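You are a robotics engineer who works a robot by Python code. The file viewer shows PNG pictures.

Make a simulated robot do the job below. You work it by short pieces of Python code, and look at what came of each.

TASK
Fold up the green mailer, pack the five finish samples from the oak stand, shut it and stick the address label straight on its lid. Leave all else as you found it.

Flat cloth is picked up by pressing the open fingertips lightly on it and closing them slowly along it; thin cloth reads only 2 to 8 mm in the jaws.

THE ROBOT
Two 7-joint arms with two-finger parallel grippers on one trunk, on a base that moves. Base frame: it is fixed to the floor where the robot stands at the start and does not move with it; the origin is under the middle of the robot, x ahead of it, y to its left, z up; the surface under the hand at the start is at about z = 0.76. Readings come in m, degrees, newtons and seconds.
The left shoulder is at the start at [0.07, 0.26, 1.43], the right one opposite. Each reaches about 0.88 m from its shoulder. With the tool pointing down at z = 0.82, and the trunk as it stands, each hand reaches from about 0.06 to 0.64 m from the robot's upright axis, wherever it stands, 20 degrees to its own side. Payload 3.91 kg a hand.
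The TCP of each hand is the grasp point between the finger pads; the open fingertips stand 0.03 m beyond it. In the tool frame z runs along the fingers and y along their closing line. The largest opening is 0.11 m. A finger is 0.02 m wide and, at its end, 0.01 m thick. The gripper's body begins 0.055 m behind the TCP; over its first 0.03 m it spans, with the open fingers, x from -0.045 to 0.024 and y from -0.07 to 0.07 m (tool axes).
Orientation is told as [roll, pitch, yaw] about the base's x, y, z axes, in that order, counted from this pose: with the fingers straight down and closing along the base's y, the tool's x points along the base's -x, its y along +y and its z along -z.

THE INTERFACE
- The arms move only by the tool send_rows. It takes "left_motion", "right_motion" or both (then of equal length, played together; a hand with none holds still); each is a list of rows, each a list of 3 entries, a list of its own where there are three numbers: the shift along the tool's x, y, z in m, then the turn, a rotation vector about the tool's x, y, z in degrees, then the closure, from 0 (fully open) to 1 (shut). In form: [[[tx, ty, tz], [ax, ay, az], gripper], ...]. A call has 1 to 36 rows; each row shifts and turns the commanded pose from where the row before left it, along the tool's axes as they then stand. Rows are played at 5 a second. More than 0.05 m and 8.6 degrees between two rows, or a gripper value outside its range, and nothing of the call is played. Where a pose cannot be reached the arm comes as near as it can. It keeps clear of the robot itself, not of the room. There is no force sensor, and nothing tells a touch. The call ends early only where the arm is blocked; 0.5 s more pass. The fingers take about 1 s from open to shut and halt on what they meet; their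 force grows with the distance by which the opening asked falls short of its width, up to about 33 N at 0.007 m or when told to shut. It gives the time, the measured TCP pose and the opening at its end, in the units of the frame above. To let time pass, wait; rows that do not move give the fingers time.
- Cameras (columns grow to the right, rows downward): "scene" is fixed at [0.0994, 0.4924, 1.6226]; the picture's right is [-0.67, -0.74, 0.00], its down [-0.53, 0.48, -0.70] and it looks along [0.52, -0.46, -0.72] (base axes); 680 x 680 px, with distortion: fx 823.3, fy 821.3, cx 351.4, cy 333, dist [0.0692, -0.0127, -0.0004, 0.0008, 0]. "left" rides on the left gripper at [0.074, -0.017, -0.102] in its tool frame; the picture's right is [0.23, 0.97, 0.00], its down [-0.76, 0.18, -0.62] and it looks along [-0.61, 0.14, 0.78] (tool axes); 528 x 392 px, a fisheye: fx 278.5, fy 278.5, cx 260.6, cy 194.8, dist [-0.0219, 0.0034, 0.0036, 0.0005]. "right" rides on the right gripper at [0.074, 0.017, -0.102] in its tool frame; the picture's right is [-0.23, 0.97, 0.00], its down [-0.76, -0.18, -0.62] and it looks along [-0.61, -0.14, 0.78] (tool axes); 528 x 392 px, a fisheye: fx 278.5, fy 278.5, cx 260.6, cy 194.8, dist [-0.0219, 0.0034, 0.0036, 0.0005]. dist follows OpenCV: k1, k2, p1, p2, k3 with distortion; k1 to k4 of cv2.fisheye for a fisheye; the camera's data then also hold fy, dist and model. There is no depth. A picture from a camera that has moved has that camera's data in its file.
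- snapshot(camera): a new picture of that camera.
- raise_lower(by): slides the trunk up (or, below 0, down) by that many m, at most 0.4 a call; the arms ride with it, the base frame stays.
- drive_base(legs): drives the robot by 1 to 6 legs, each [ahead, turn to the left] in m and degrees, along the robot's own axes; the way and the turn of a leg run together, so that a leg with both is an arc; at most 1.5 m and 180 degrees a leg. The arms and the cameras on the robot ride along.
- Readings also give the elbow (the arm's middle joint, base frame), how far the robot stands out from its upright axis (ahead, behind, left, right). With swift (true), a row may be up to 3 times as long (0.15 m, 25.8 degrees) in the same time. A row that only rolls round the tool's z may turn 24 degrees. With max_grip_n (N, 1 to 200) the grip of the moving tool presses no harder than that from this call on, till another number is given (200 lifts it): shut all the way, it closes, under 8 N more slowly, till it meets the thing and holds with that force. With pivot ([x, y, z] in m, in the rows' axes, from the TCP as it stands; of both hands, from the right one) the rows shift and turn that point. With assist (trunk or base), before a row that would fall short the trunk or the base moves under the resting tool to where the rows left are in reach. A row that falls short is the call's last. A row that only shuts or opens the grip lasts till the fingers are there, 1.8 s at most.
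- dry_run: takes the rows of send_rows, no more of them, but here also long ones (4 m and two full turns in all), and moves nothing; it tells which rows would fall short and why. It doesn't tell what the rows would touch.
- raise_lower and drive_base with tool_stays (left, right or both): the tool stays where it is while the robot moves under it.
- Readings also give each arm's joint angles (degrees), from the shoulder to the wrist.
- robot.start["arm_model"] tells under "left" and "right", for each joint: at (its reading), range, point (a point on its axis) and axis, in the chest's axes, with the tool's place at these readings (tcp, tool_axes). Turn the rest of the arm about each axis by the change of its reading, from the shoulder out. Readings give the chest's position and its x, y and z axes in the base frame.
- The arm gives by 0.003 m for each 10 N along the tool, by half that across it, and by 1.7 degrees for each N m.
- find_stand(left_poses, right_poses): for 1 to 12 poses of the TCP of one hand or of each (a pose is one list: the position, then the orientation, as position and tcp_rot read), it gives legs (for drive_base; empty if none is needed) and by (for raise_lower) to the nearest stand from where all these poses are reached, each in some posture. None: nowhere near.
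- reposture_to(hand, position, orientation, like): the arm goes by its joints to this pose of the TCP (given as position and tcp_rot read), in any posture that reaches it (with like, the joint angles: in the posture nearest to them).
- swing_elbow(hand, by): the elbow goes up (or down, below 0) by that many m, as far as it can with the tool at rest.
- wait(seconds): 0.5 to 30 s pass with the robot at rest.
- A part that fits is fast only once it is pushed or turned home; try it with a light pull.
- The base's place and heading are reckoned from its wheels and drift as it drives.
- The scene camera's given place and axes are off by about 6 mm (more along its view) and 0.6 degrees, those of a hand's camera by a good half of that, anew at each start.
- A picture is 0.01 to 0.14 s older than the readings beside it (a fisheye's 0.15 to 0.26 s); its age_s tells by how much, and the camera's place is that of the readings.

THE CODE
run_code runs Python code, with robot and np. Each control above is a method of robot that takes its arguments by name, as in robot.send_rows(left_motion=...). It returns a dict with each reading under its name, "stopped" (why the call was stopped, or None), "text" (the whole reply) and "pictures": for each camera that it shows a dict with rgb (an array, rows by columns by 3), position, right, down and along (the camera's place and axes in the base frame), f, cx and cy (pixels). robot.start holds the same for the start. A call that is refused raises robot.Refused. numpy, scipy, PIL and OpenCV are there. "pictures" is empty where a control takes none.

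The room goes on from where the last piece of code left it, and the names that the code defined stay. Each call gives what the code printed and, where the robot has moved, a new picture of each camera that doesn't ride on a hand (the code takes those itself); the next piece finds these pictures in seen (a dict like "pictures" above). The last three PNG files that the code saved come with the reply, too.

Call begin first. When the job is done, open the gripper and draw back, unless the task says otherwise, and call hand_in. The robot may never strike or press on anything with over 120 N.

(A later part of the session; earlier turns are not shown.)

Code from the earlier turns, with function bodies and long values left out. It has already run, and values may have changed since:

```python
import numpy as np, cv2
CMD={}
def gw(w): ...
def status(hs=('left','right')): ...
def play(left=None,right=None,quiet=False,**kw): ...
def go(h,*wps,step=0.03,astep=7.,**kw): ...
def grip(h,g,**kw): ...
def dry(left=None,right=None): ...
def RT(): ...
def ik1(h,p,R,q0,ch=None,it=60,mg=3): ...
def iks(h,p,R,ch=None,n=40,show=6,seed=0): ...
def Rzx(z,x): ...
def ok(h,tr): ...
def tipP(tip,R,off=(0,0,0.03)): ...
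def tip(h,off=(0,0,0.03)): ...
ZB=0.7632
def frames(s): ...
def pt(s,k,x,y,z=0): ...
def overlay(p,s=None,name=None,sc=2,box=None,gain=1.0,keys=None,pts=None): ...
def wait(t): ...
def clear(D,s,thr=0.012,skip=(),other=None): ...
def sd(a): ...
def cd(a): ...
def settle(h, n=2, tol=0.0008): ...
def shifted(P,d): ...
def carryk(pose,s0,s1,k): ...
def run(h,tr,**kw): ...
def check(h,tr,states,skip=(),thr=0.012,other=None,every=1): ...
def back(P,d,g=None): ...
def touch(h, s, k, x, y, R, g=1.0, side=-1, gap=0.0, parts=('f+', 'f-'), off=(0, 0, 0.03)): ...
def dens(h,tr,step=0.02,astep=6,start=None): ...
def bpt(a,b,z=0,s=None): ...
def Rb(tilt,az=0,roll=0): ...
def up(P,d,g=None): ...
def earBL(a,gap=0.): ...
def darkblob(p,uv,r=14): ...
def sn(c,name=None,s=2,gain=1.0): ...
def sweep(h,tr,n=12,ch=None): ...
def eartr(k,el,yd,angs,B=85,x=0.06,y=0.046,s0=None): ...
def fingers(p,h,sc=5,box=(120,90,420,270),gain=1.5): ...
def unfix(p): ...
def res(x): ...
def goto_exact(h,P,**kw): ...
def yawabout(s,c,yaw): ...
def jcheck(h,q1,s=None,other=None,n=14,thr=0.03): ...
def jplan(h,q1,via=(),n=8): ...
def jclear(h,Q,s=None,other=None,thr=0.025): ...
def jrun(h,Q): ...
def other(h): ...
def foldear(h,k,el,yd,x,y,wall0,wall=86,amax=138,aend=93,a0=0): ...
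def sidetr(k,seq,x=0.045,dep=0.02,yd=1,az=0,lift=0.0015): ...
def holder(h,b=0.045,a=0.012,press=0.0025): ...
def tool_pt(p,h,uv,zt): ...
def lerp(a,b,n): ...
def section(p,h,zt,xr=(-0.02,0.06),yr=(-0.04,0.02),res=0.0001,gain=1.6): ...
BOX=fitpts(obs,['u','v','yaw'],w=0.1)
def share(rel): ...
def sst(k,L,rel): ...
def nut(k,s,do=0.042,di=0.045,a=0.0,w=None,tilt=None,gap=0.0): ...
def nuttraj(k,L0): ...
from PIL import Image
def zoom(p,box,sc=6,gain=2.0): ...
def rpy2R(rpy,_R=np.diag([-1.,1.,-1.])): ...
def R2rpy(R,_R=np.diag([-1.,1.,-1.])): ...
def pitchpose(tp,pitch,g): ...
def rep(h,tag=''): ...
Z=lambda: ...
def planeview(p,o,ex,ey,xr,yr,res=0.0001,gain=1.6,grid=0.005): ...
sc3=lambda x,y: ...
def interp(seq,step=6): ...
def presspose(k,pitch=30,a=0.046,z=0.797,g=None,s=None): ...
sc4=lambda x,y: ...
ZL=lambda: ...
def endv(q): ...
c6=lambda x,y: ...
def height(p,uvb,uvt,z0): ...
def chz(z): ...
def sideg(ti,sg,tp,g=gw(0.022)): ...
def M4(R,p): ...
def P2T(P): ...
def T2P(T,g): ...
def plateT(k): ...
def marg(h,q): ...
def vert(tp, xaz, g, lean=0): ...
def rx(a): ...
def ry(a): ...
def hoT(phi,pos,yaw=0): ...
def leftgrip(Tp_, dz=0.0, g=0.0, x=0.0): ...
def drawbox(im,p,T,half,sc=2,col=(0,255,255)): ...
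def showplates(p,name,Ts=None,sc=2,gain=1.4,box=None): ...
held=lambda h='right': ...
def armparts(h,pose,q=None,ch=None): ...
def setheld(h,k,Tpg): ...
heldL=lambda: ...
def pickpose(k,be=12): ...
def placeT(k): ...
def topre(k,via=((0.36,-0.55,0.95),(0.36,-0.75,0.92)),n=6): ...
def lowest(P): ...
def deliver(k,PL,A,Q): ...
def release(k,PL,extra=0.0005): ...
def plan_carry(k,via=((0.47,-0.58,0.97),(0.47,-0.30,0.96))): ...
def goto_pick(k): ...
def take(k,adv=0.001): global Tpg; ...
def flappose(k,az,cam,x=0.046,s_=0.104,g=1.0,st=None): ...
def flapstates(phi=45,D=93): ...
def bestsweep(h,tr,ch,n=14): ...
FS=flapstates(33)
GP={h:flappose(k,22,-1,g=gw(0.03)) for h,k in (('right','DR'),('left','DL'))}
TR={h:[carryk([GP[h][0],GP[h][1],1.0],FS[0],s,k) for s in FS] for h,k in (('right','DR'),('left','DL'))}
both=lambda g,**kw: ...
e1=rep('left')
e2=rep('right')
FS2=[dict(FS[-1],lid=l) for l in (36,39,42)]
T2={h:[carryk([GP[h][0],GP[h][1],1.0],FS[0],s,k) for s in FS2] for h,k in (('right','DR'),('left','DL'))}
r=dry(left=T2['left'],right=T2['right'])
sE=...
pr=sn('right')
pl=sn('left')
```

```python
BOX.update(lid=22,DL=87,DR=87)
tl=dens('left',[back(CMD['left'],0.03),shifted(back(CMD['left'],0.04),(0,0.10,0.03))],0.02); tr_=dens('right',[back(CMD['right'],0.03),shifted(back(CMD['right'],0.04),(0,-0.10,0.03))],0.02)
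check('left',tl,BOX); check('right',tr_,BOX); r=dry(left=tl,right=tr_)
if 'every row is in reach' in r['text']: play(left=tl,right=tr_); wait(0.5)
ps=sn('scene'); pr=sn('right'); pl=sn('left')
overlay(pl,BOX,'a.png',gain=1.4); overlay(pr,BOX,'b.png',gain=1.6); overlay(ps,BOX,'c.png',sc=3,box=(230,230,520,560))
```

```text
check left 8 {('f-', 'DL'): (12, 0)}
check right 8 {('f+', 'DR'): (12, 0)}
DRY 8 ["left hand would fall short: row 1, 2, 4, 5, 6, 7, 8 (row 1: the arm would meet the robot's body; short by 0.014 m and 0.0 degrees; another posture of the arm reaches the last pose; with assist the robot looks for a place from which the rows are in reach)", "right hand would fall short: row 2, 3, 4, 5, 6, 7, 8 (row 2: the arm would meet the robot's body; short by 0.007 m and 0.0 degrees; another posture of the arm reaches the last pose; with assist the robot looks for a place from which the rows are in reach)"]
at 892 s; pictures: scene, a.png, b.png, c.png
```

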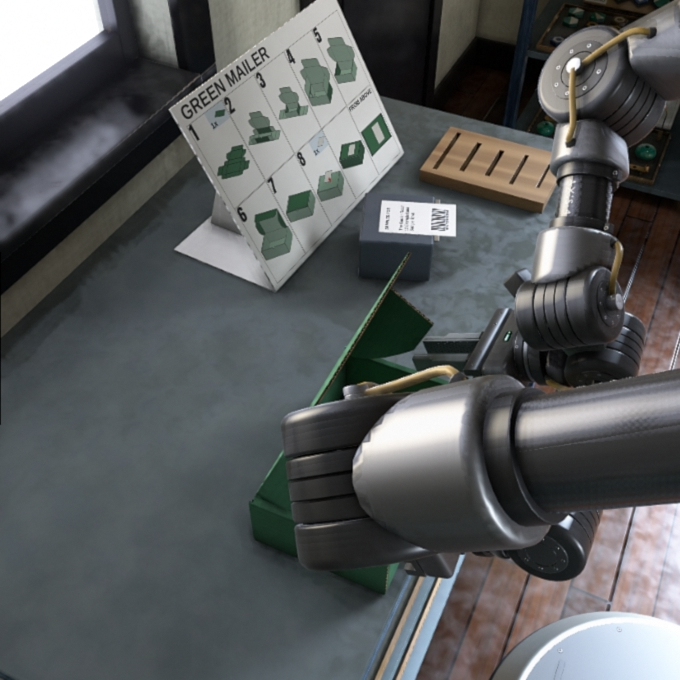

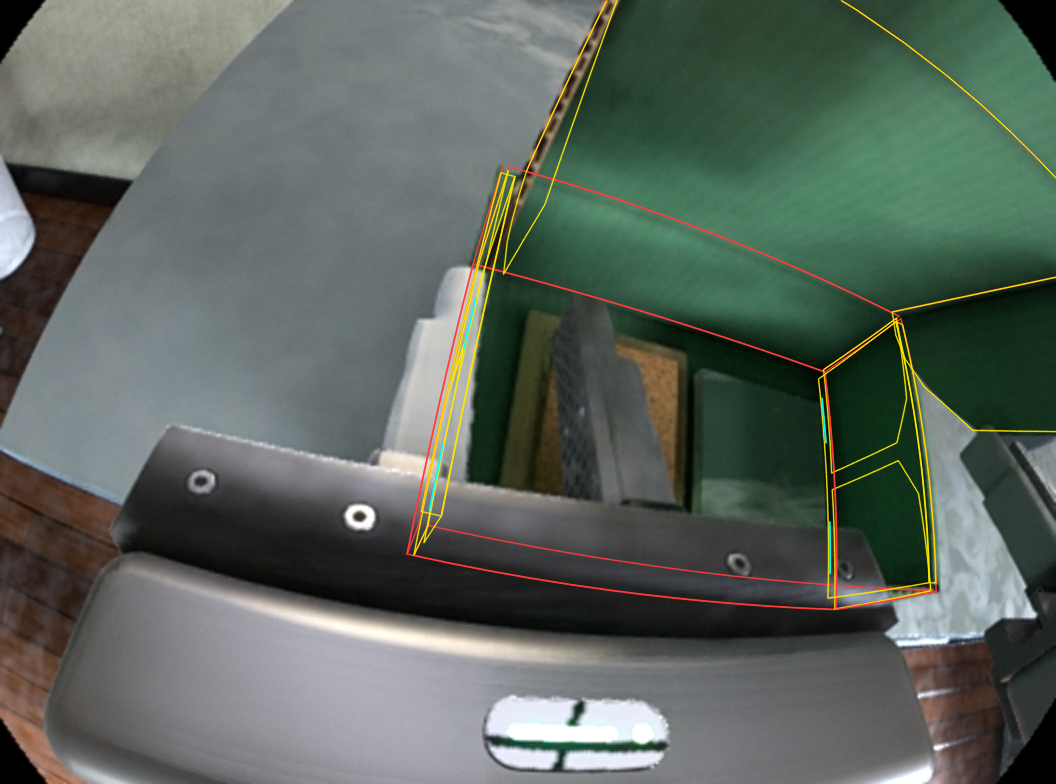

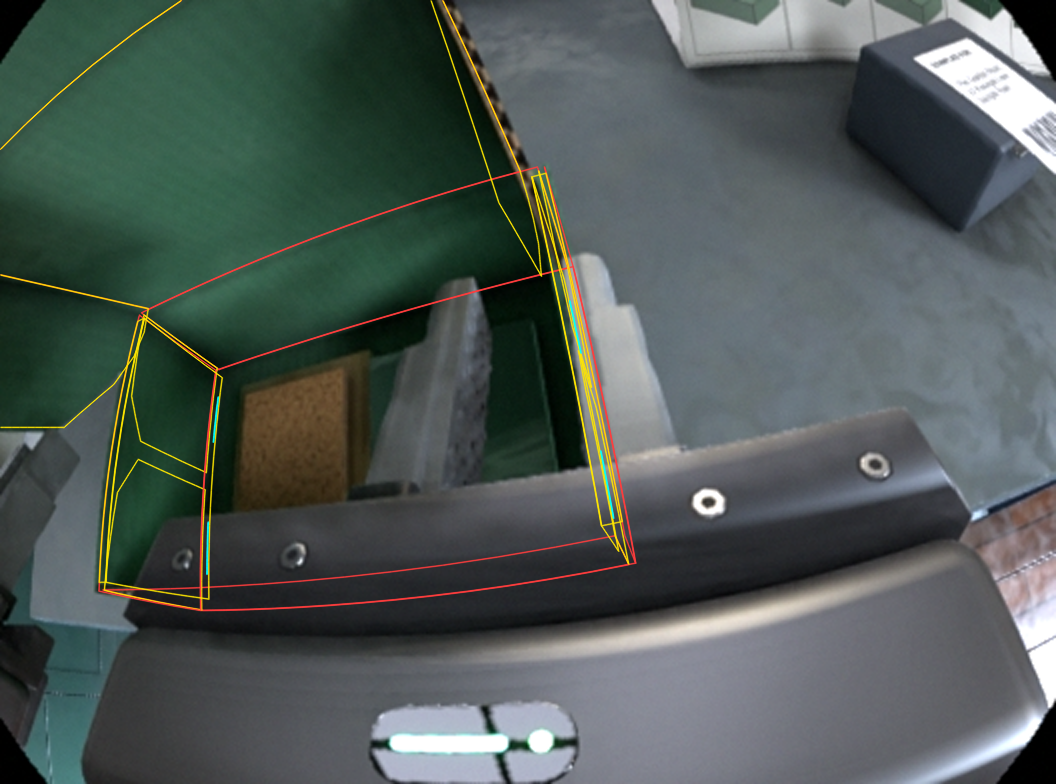

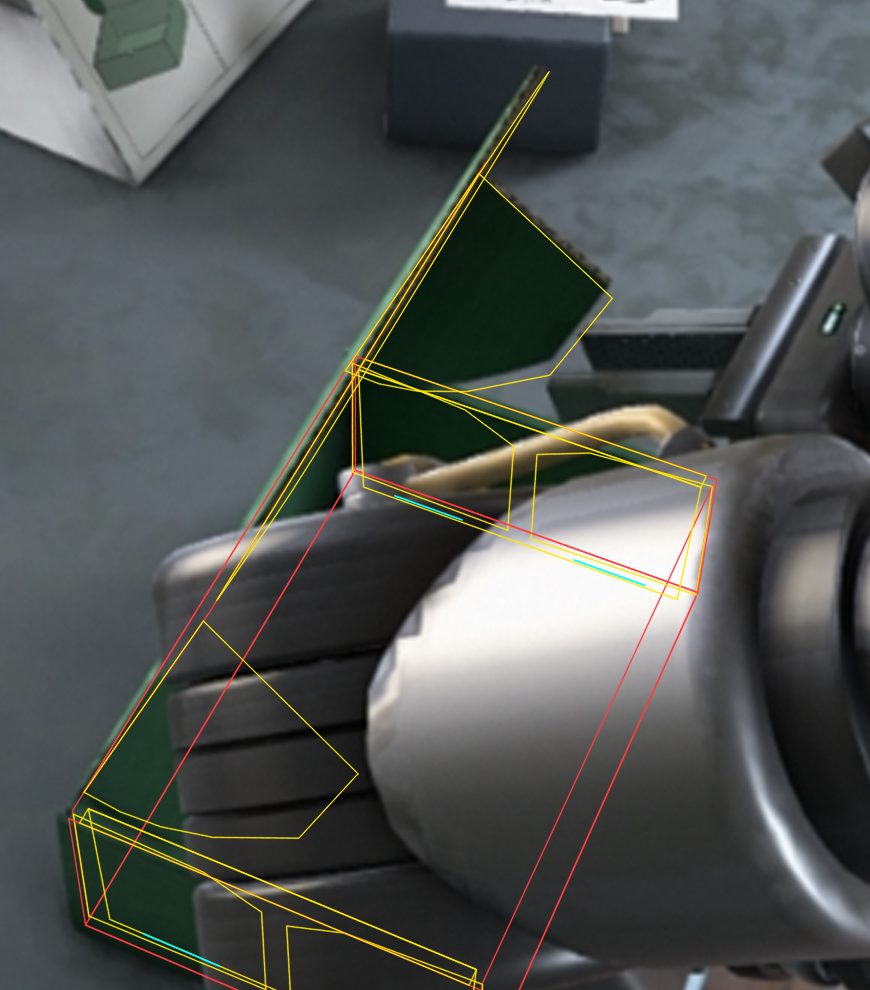

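```python
BOX.update(lid=21,DL=86.5,DR=86.5)
def outw(h,sg):
    P=CMD[h]; A=shifted(P,(-0.003,sg*0.05,-0.006)); R=Rb(50,0,0); B=[tipP(tip(h)+[-0.005,sg*0.12,0.0],R),R,P[2]]
    return dens(h,[A,B],0.015,4)
tl=outw('left',1); tr_=outw('right',-1)
check('left',tl,BOX); check('right',tr_,BOX); r=dry(left=tl,right=tr_)
if 'every row is in reach' in r['text']: play(left=tl,right=tr_); wait(0.5)
```

```text
check left 9 {('f+', 'DL'): (3, 1), 'NOIK': [6, 7, 8]}
check right 9 {('f-', 'DR'): (4, 1), 'NOIK': [7, 8]}
DRY 9 ['left hand would fall short: row 8, 9 (row 8: joint 3, 5 at its end (1 is at the shoulder); short by 0.009 m and 2.0 degrees; another posture of the arm reaches the last pose; with assist the robot looks for a place from which the rows are in reach)', 'right hand would fall short: row 9 (row 9: joint 3 at its end (1 is at the shoulder); short by 0.011 m and 2.0 degrees; another posture of the arm reaches the last pose; with assist the robot looks for a place from which the rows are in reach)']
at 892 s; pictures: scene
```

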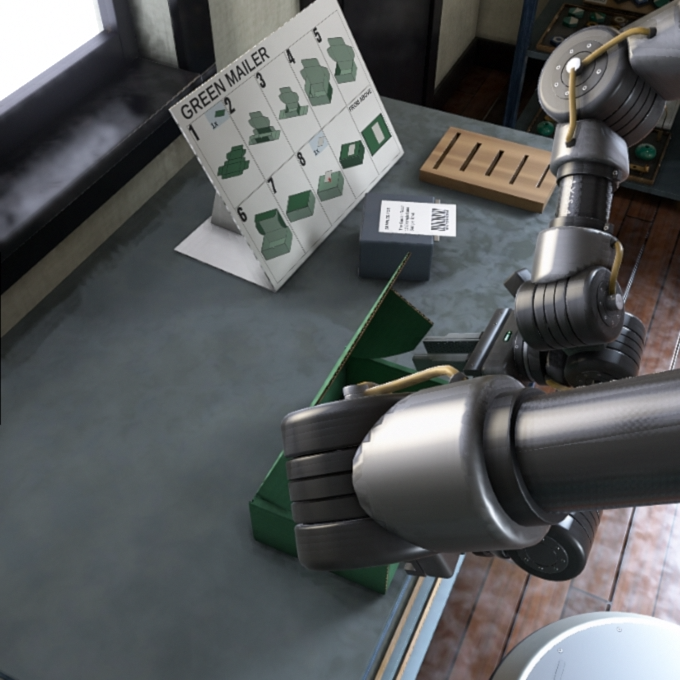

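```python
def outw(h,sg):
    P=CMD[h]; t=tip(h); R=Rb(48,0,0); A=[tipP(t+[-0.014,0,-0.008],R),R,P[2]]
    R=Rb(45,-sg*15,0); B=[tipP(t+[-0.016,sg*0.05,-0.006],R),R,P[2]]
    R=Rb(45,-sg*35,0); C=[tipP(t+[-0.012,sg*0.11,0.01],R),R,P[2]]
    return dens(h,[A,B,C],0.015,4)
tl=outw('left',1); tr_=outw('right',-1)
check('left',tl,BOX); check('right',tr_,BOX); r=dry(left=tl,right=tr_)
if 'every row is in reach' in r['text']:
    play(left=tl,right=tr_); wait(0.5)
    ps=sn('scene'); pr=sn('right'); pl=sn('left')
    overlay(pl,BOX,'a.png',gain=1.4); overlay(pr,BOX,'b.png',gain=1.6)
```

```text
check left 14 {('f-', 'DL'): (7, 0), 'NOIK': [5, 6, 7, 8, 9, 10, 11, 12, 13]}
check right 14 {('f+', 'DR'): (6, 0)}
DRY 14 ['left hand would fall short: row 7, 8, 9, 10, 11, 12, 13, 14 (row 7: joint 3 at its end (1 is at the shoulder); short by 0.015 m and 4.0 degrees; another posture of the arm reaches the last pose; with assist the robot looks for a place from which the rows are in reach)']
at 892 s; pictures: scene
```

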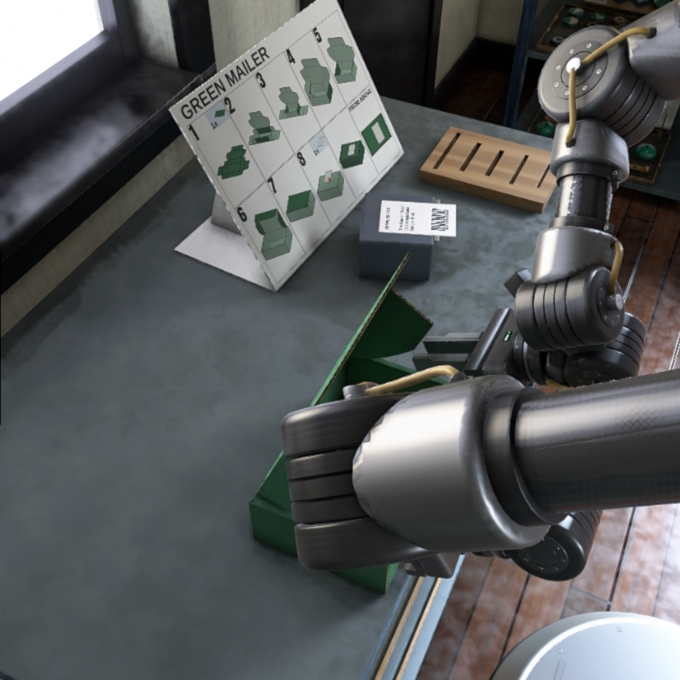

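```python
t=tip('left'); g=CMD['left'][2]
def mk(tilt,az,d): R=Rb(tilt,az,0); return [tipP(t+np.array(d),R),R,g]
for cand in ([mk(48,0,(-0.014,0,-0.008)),mk(36,0,(-0.018,0.03,-0.008)),mk(25,-30,(-0.012,0.07,0.0)),mk(30,-70,(-0.0,0.12,0.02))],
             [mk(46,0,(-0.016,0,-0.008)),mk(38,10,(-0.018,0.035,-0.008)),mk(20,0,(-0.012,0.08,0.0)),mk(25,-70,(-0.0,0.12,0.02))]):
    tl=dens('left',cand,0.015,4); check('left',tl,BOX)
    if ok('left',tl): break
else: tl=None
if tl:
    play(left=tl,right=tr_); wait(0.5)
    ps=sn('scene'); pr=sn('right'); pl=sn('left')
    overlay(pl,BOX,'a.png',gain=1.4); overlay(pr,BOX,'b.png',gain=1.6)
```

```text
check left 28 {('f-', 'DL'): (7, 0)}
left meas [0.4668 0.1371 0.9316] err [-0.0015  0.001  -0.0012] ang 0.2 w 0.0224 q [78.3, 50.1, -132.4, 100.7, -12.3, -2.8, -116.9] elb [0.3331 0.3886 1.3408]
right meas [ 0.4483 -0.3463  0.9206] err [-0.0002 -0.0009  0.0007] ang 0.3 w 0.0222 q [64.3, 41.5, -135.9, 109.8, 25.7, -37.9, -106.7] elb [ 0.3289 -0.6437  1.265 ]
at 899 s; pictures: scene, a.png, b.png
```

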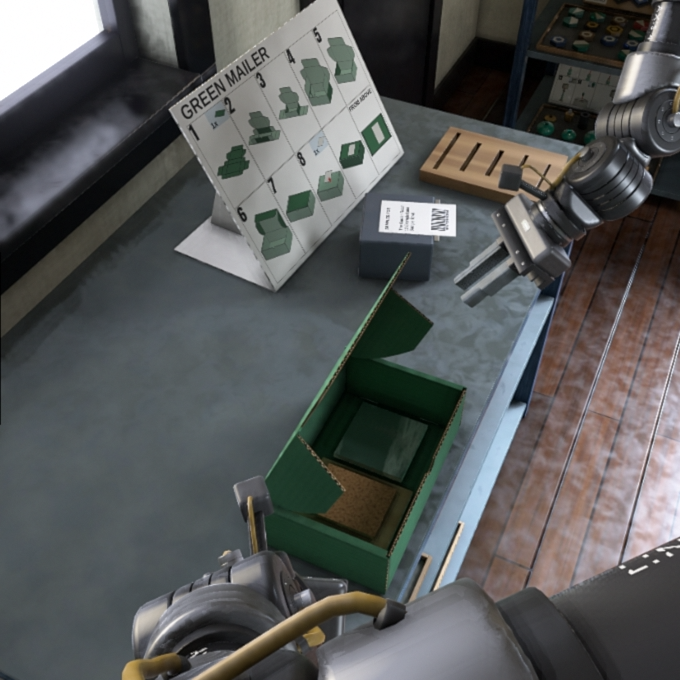

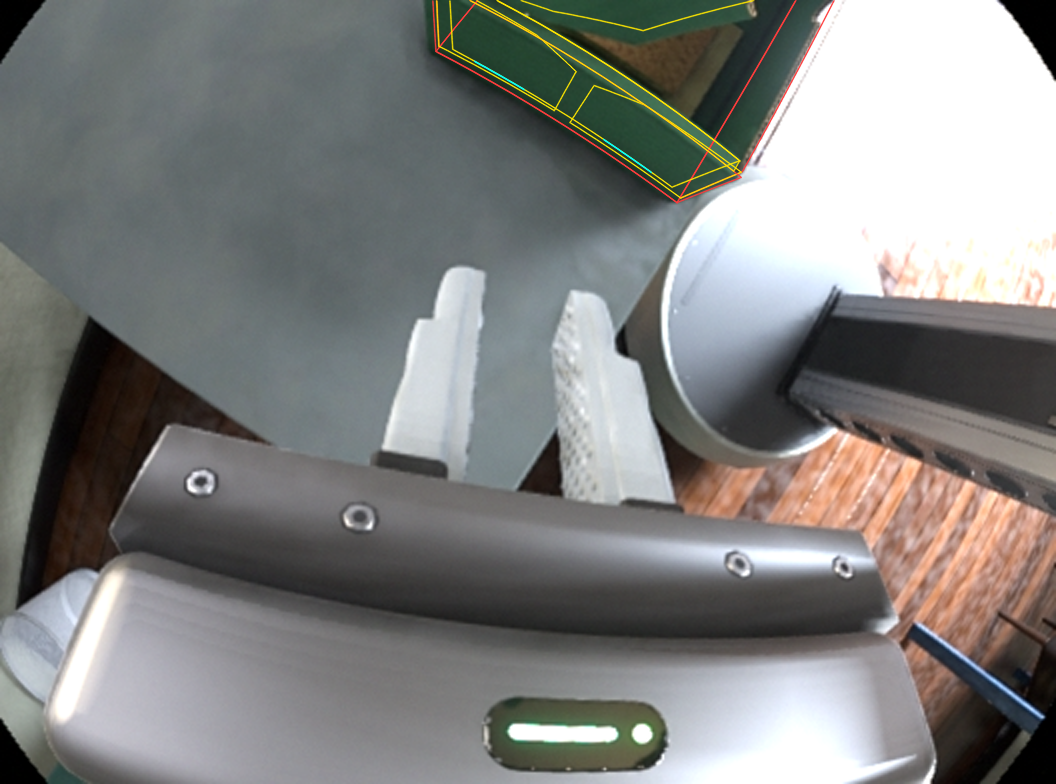

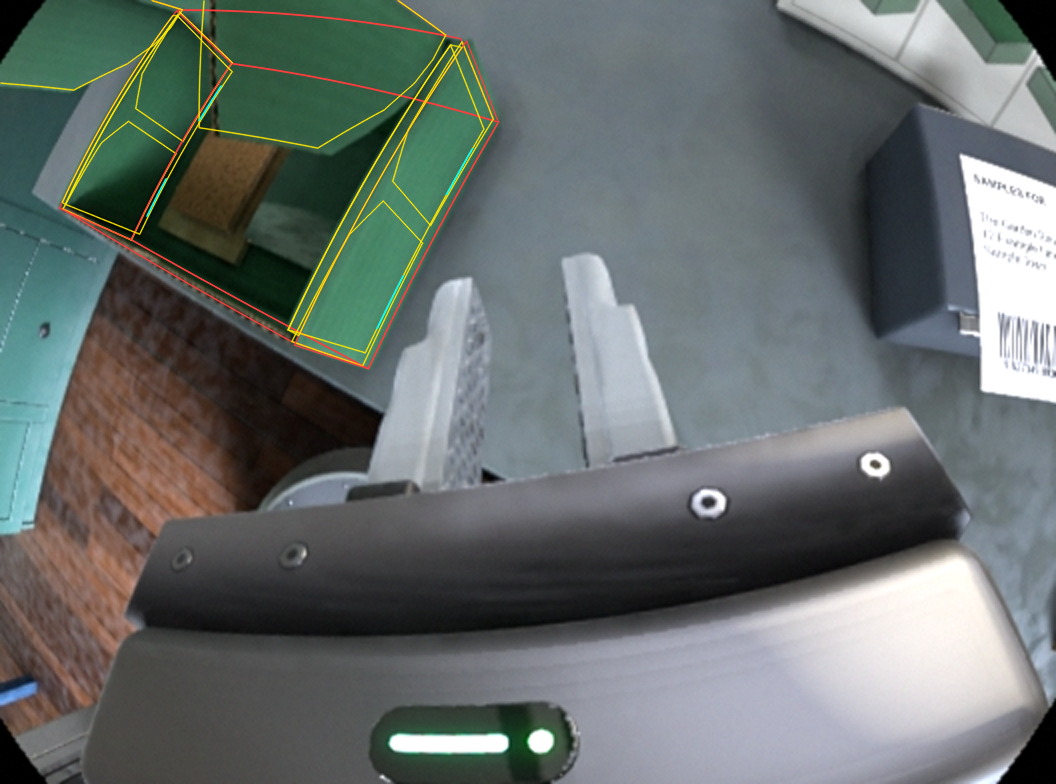

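```python
BOX.update(lid=20,DL=85,DR=85)
ps=sn('scene'); overlay(ps,BOX,'a.png',sc=3,box=(230,230,520,600))
print(frames(BOX)['tuck'].round(3))
def tstate(l,t): D=min(88.5,85+(l-20)*0.15); return dict(BOX,lid=l,tuck=t,DL=D,DR=D)
TSEQ=interp([(20,0),(70,15),(52,60),(50,96),(46,62)],5); TS=[tstate(*a) for a in TSEQ]
def tuckpinch(az,cam,x=0.038,dep=0.028,g=1.0,st=None):
    st=st or TS[0]; T=frames(st)['tuck']; sy=np.sign(T[1,1])   # +1 if the panel's y runs to +V
    z=T[:3,:3]@np.array([-sd(az),sy*cd(az),0]); xx=cam*(T[:3,:3]@np.array([cd(az),sy*sd(az),0])); R=Rzx(z,xx)
    return [tipP((T@[x,-sy*(0.109-dep),-0.0014,1])[:3],R),R,g]
RES={}
for z in (1.417,1.34):
  for az in (0,25):
    for cam in (1,-1):
        P=tuckpinch(az,cam); tr=[back(P,0.05)]+[carryk(P,TS[0],s,'tuck') for s in TS[::3]]
        r=bestsweep('right',tr,chz(z),n=14); RES[z,az,cam]=r
        if r is None: print(z,az,cam,None); continue
        w={}
        for Pp,s,q in zip(tr,[TS[0]]+TS[::3],r[2]):
            for a,b,d in clear(armparts('right',Pp,q,chz(z)),s,0.012,skip=[('f','tuck')]): w[a,b]=min(w.get((a,b),99),d)
        print(z,az,cam,r[0],int(-r[1]),r[2][0].round().astype(int).tolist(),r[2][-3].round().astype(int).tolist(),w)
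```

```text
[[-0.342 -0.014 -0.94   0.524]
 [-0.005  1.    -0.013 -0.11 ]
 [ 0.94   0.    -0.342  0.99 ]
 [ 0.     0.     0.     1.   ]]
1.417 0 1 0 3 [36, 28, -45, 61, -64, 46, 166] [41, 26, -110, 59, 30, 55, 91] {('f-', 'DR'): 0}
1.417 0 -1 0 42 [43, 36, -73, 71, -25, 54, 12] [40, 27, -104, 61, 21, 56, -96] {('f+', 'DR'): 0}
1.417 25 1 2 3 [24, 19, -10, 80, -81, 0, 169] [20, 6, -72, 22, 53, 87, 111] {('f-', 'DR'): 1}
1.417 25 -1 0 38 [37, 41, -52, 97, -45, 12, 18] [21, 17, -72, 44, 15, 76, -104] {('f+', 'DR'): 1}
1.34 0 1 2 3 [30, 20, -10, 71, -81, 22, 169] [51, 34, -114, 81, 26, 44, 89] {('f-', 'DR'): 0}
1.34 0 -1 0 50 [44, 41, -66, 85, -28, 46, 20] [43, 36, -96, 82, 5, 45, -103] {('f+', 'DR'): 0}
1.34 25 1 3 3 [29, 21, -13, 80, -81, 6, 169] [33, 24, -109, 60, 66, 49, 112] {('f-', 'DR'): 1}
1.34 25 -1 0 28 [46, 45, -56, 107, -43, 11, 31] [21, 29, -73, 72, 13, 59, -104] {('f+', 'DR'): 1}
at 899 s; pictures: a.png
```

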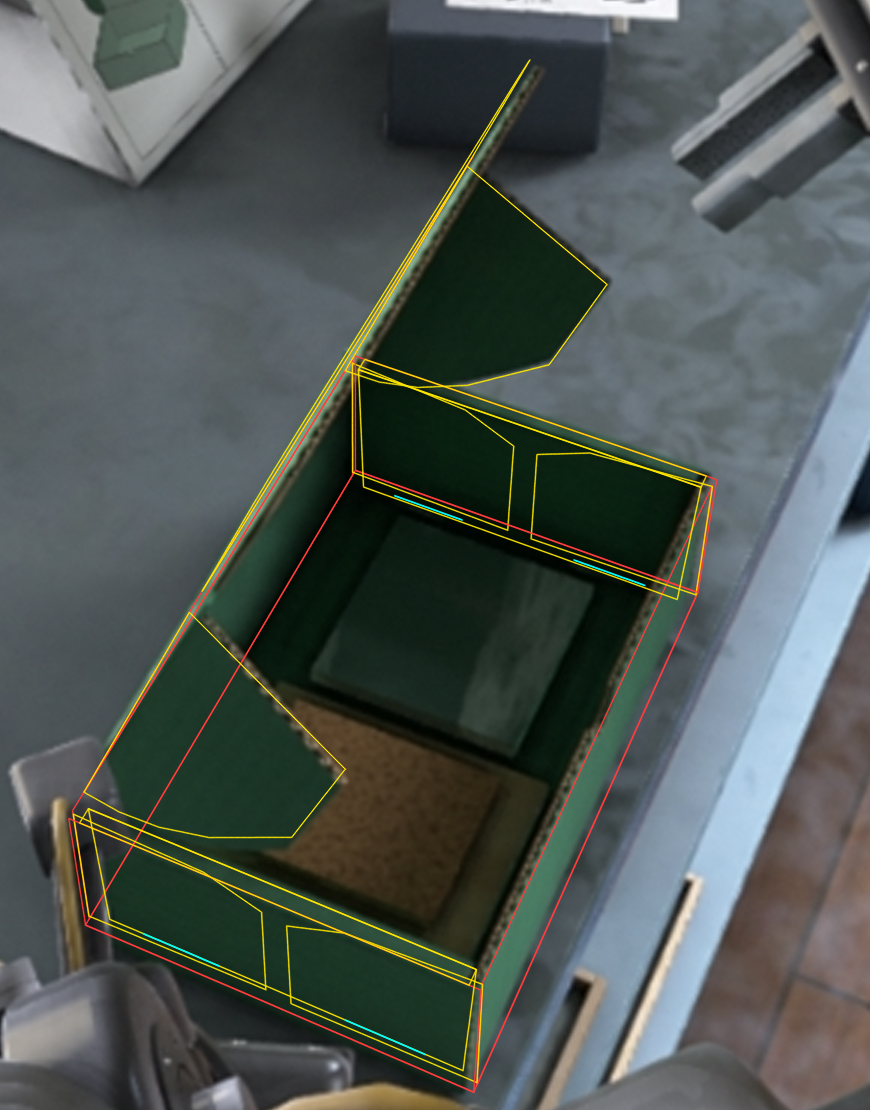

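```python
BOX.update(lid=21.3)
TSEQ=interp([(21.3,0),(70,15),(52,60),(50,91),(46,60)],5); TS=[tstate(*a) for a in TSEQ]
GT=tuckpinch(0,-1,x=0.04,dep=0.023,g=gw(0.03)); pre=back(GT,0.05)
q1,o=ik1('right',pre[0],pre[1],RES[1.417,0,-1][2][0]); print(o,q1.round())
grip('right',gw(0.03),quiet=True)
Q=jplan('right',q1,via=[(0.46,-0.36,0.98)],n=6); w=jclear('right',Q,other=other('right'))
if not w:
    jrun('right',Q); go('right',pre,step=0.01,quiet=True); wait(0.5); rep('right')
    pr=sn('right'); overlay(pr,BOX,'a.png',gain=1.5)
```

```text
True [ 43.  37. -73.  72. -25.  54.  11.]
jclear {}
right meas [ 0.5108 -0.2769  1.0275] err [-0.0007 -0.0003  0.0009] ang 0.4 w 0.0301 q [43.2, 37.1, -74.6, 72.8, -22.7, 54.1, 13.0] elb [ 0.2973 -0.6163  1.186 ]
 [ 0.5091 -0.2459  1.0272] [-0.8 -0.   0.6] ang 0.3 0.0301
at 908 s; pictures: scene, a.png
```

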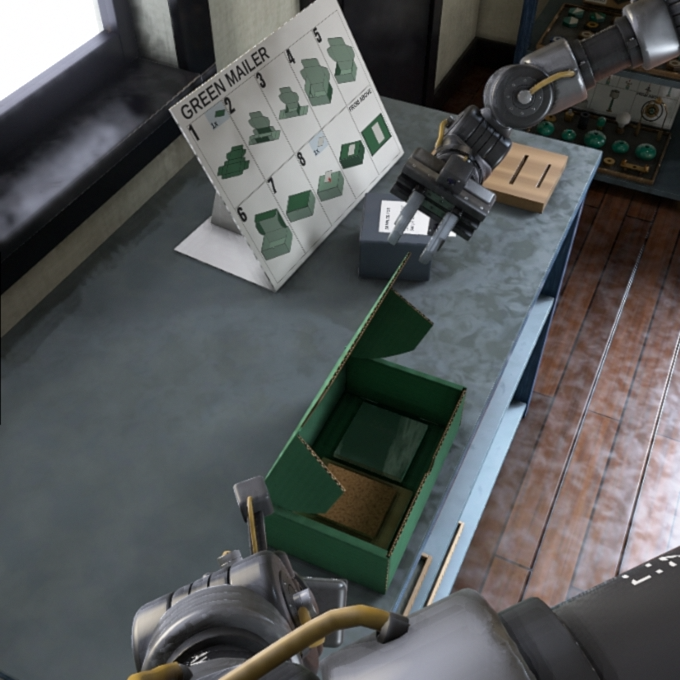

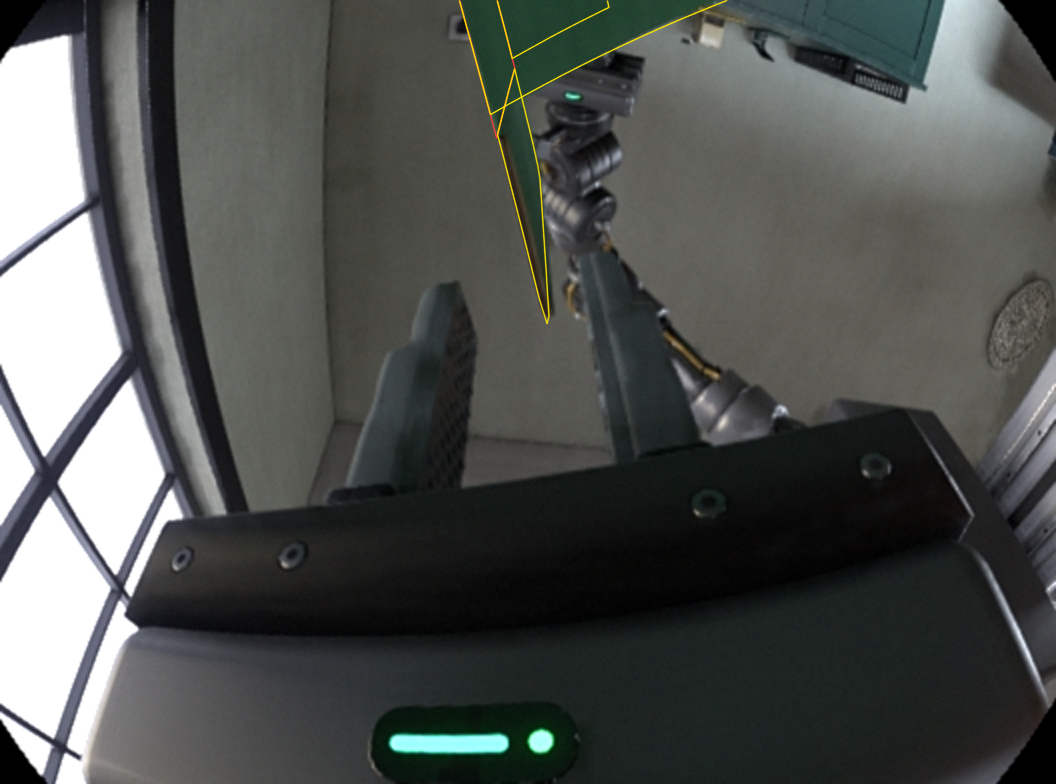

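```python
BOX.update(lid=22.2)
TSEQ=interp([(22.2,0),(70,15),(52,60),(50,91),(46,60)],5); TS=[tstate(*a) for a in TSEQ]
R=Rb(92,-80,0); PV=[tipP(np.array((0.44,0.13,0.87)),R),R,0.0]
qs=iks('left',PV[0],PV[1],n=20,show=3)
q1,o=ik1('left',PV[0],PV[1],[30,45,-85,60,-10,55,-75]); print(o,q1.round())
grip('left',0.0,quiet=True)
Q=jplan('left',q1,via=[(0.44,0.18,0.93)],n=4); w=jclear('left',Q,other=other('left'))
if o and not w:
    jrun('left',Q); wait(0.5); pl=sn('left'); overlay(pl,BOX,'a.png',gain=1.3)
GT=tuckpinch(0,-1,x=0.04,dep=0.023,g=gw(0.03))
run('right',dens('right',[GT],0.012)); settle('right')
grip('right',gw(0.009),quiet=True); grip('right',1.0,quiet=True,max_grip_n=20); wait(0.5); rep('right')
TT=[carryk([CMD['right'][0],CMD['right'][1],1.0],TS[0],s,'tuck') for s in TS]
check('right',TT,TS,skip=[('f','tuck')],other=other('right')); print(ok('right',TT),len(TT))
```

```text
m25 [  26.   34.  -77.   32.    0.   89. -147.] elb [0.24 0.3  1.12]
  m19 [  24.   29.  -75.   21.   29.   95. -120.] elb [0.23 0.27 1.1 ]
  m16 [  24.   27.  -74.   18.   32.   97. -118.] elb [0.23 0.26 1.1 ]
True [  24.   31.  -77.   26.   23.   92. -127.]
jclear {}
left meas [0.4329 0.1597 0.8653] err [ 0.0001 -0.     -0.001 ] ang 0.1 w 0.1099 q [24.4, 31.8, -76.9, 27.2, 18.7, 91.0, -130.6] elb [0.2234 0.2842 1.1128]
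right meas [ 0.5059 -0.2246  1.027 ] err [-0.0007  0.0012  0.0014] ang 0.3 w 0.0301 q [42.0, 33.0, -73.7, 75.0, -21.6, 48.1, 12.8] elb [ 0.3029 -0.5888  1.1729]
right left over [ 0.1  0.2 -0.7]
 [ 0.5076 -0.1965  1.0247] [0.7 0.6 0.6] ang 0.3 0.002
check right 37 {('f+', 'DR'): (1, 29)}
True 37
at 919 s; pictures: scene, a.png
```

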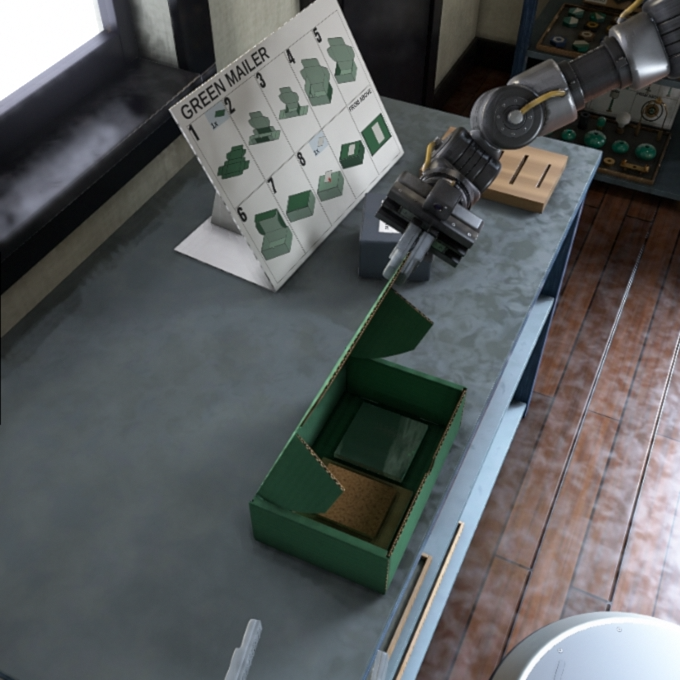

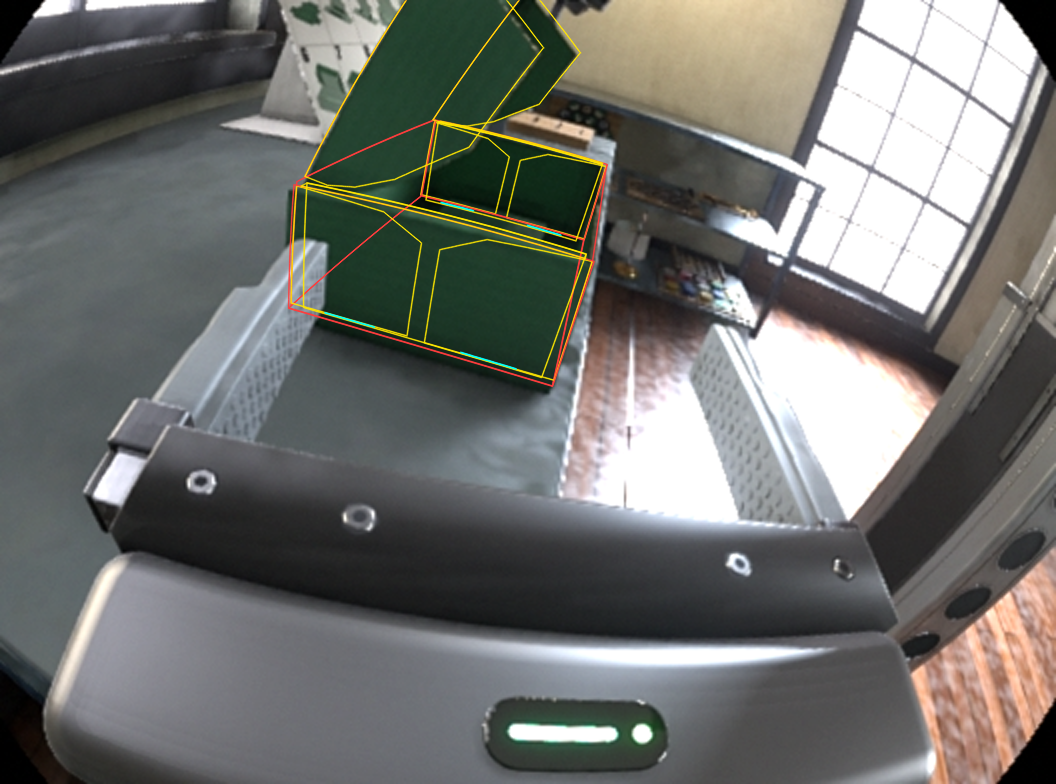

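```python
print([tuple(np.round(a).astype(int).tolist()) for a in TSEQ])
i70=int(np.argmax([a[0] for a in TSEQ]))
run('right',TT[1:7],quiet=True); rep('right')
run('right',TT[7:i70+1],quiet=True); wait(0.5); rep('right')
pl=sn('left'); overlay(pl,TS[i70],'a.png',gain=1.6,sc=3,box=(110,0,380,220))
```

```text
[(22, 0), (26, 1), (30, 2), (33, 3), (37, 5), (41, 6), (44, 7), (48, 8), (52, 9), (55, 10), (59, 12), (63, 13), (66, 14), (70, 15), (68, 20), (66, 25), (64, 30), (62, 35), (60, 40), (58, 45), (56, 50), (54, 55), (52, 60), (52, 64), (51, 69), (51, 73), (51, 78), (51, 82), (50, 87), (50, 91), (49, 87), (49, 82), (48, 78), (48, 73), (47, 69), (47, 64), (46, 60)]
 [ 0.4384 -0.1967  0.9828] [-1.9  1.3  2.5] ang 0.4 0.002
 [ 0.3914 -0.1975  0.9005] [-1.5  1.3 -0. ] ang 0.5 0.002
at 923 s; pictures: scene, a.png
```

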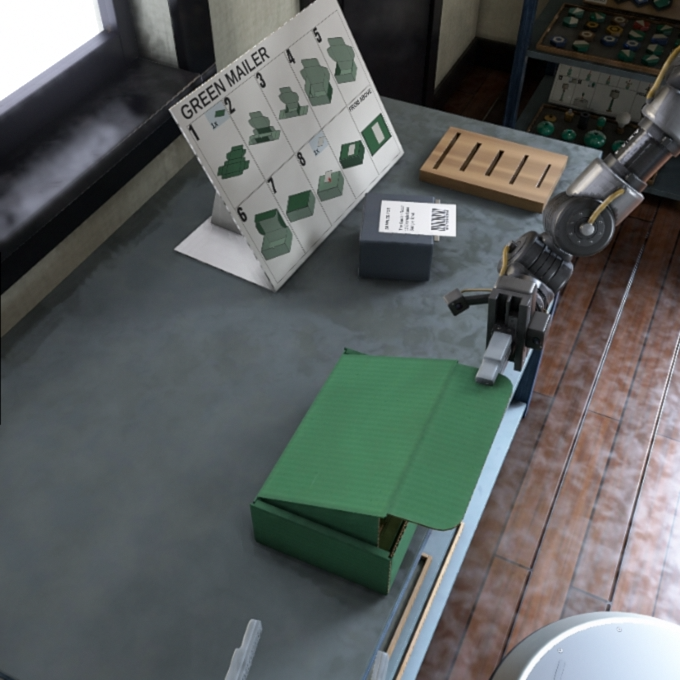

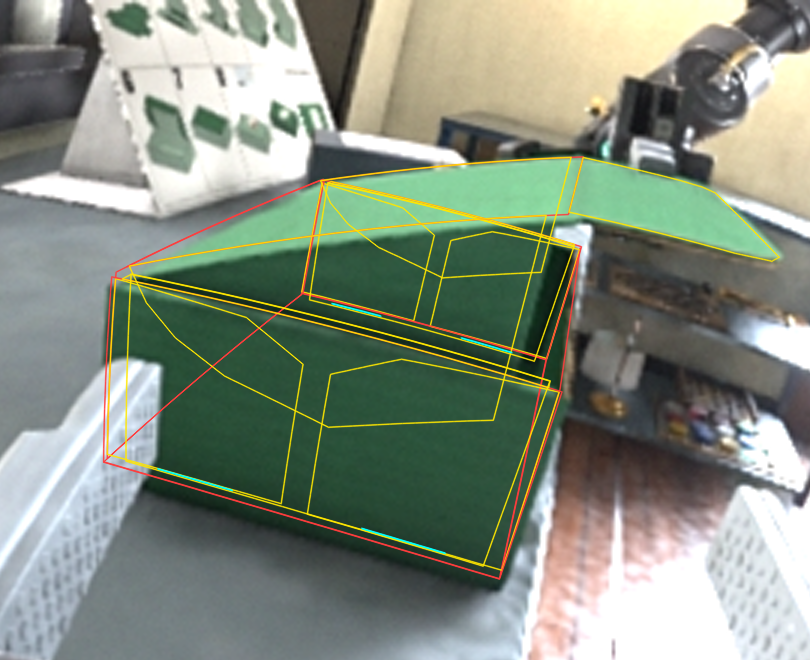

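```python
run('right',TT[i70+1:29],quiet=True); wait(0.5); rep('right')
pr=sn('right'); overlay(pr,TS[28],'b.png',gain=1.8)
pl=sn('left'); overlay(pl,TS[28],'a.png',gain=1.6,sc=3,box=(110,0,380,220))
run('right',TT[31:]+[carryk(TT[0],TS[0],tstate(47,55),'tuck')],quiet=True); rep('right')
grip('right',gw(0.009),quiet=True,max_grip_n=200); grip('right',gw(0.022),quiet=True); wait(0.6)
pr=sn('right'); overlay(pr,tstate(47,55),'c.png',gain=1.8)
```

```text
[ 0.4317 -0.1978  0.9167] [0.7 0.4 1.1] ang 0.9 0.0022
 [ 0.4257 -0.199   0.9438] [-0.7 -0.7  0.8] ang 0.3 0.002
at 931 s; pictures: scene, b.png, a.png, c.png
```

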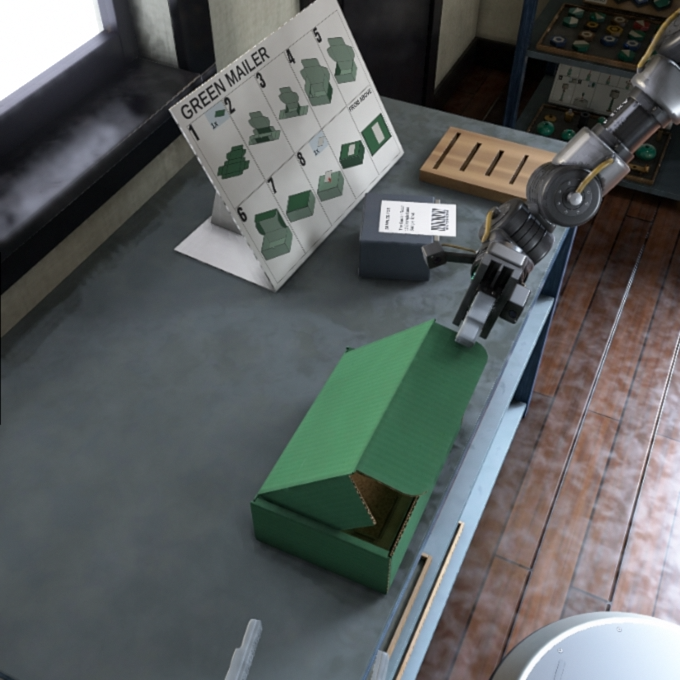

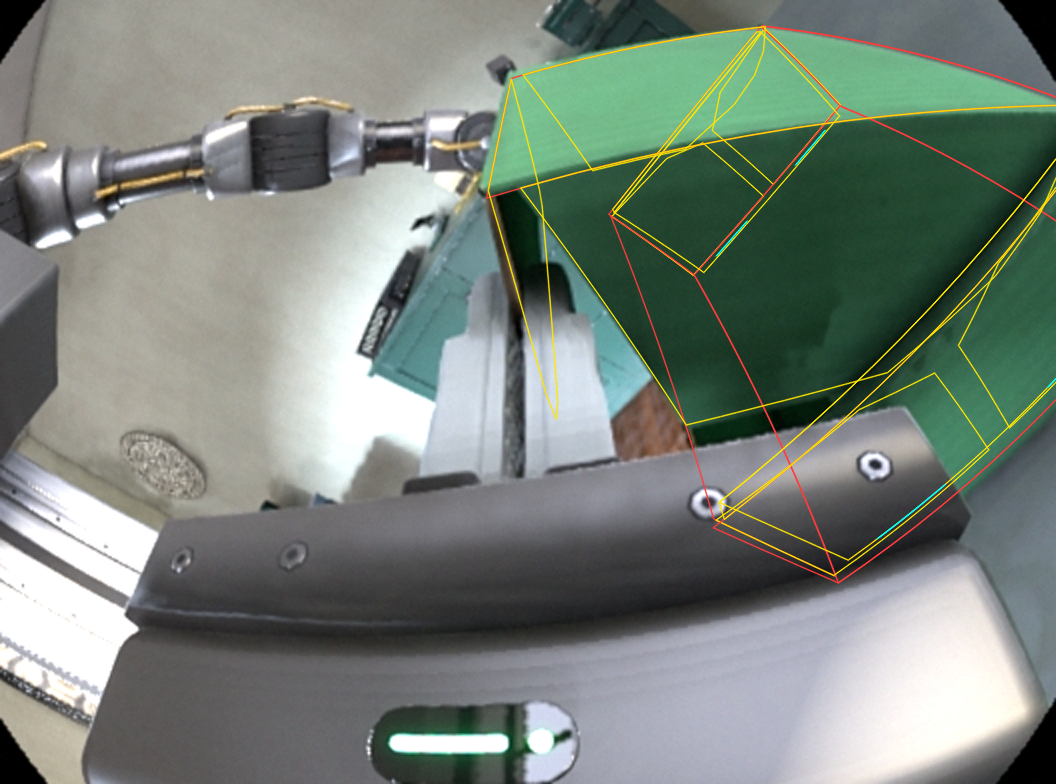

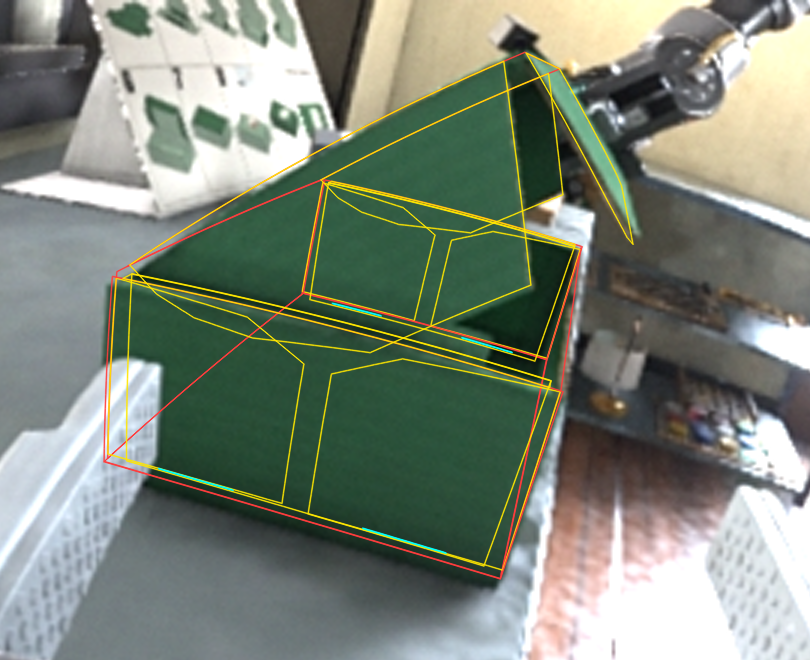

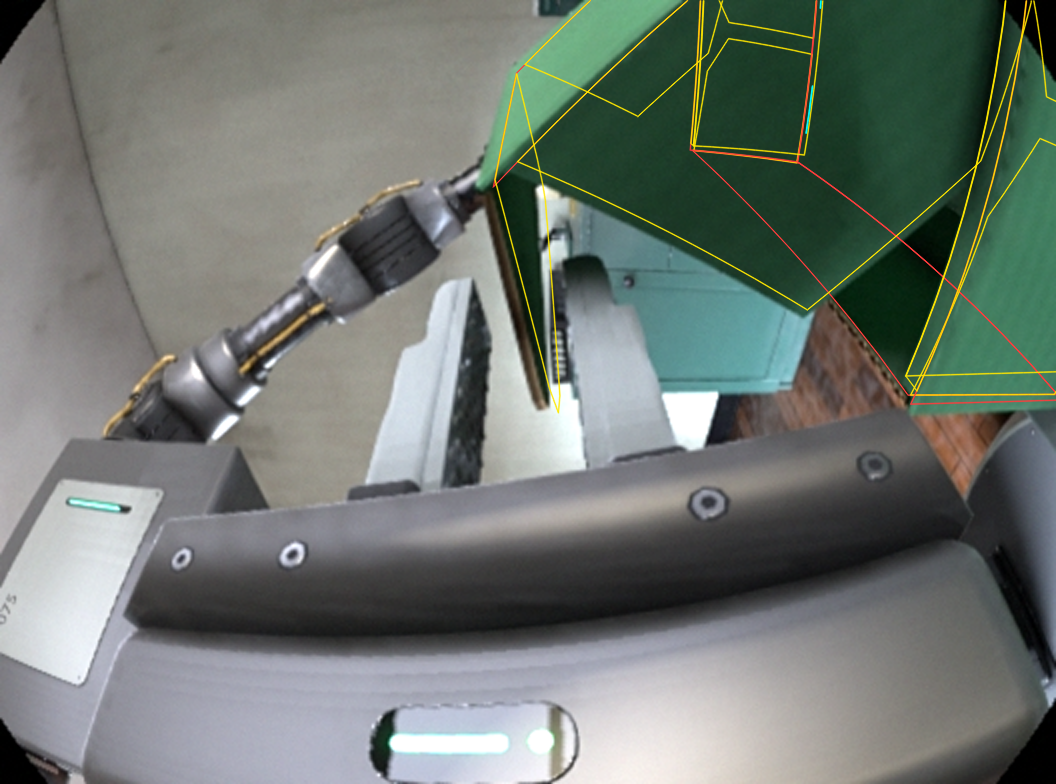

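```python
run('right',dens('right',[back(CMD['right'],0.05)],0.015),quiet=True); wait(0.5)
BOX.update(tstate(47.3,54))
pr=sn('right'); pl=sn('left'); ps=sn('scene')
overlay(pr,BOX,'a.png',gain=1.8); overlay(ps,BOX,'c.png',sc=3,box=(230,290,520,610))
Tb=frames(BOX)['base']
def sidev(q,b,s=None,res=0.0003,gain=2.0):
    s=s or BOX; im=planeview(q,bpt(0,b,0),Tb[:3,0],[0,0,1],(-0.13,0.10),(0.0,0.21),res,gain=gain,grid=0)
    px=lambda P:(int(round(((P-bpt(0,b,0))@Tb[:3,0]+0.13)/res)),int(round((0.21-(P[2]-ZB))/res)))
    for a_,b_ in ((pt(s,'lid',0,0),pt(s,'lid',0.158,0)),(pt(s,'tuck',0,0),pt(s,'tuck',0.0745,0)),(pt(s,'F',0,0),pt(s,'F',0.077,0)),(pt(s,'B',0,0),pt(s,'B',0.0785,0))): cv2.line(im,px(a_),px(b_),(255,0,0),1,cv2.LINE_AA)
    return im
Image.fromarray(np.hstack([sidev(pr,-0.111),sidev(pl,0.111)])).save('b.png')
```

```text
at 933 s; pictures: scene, a.png, c.png, b.png
```

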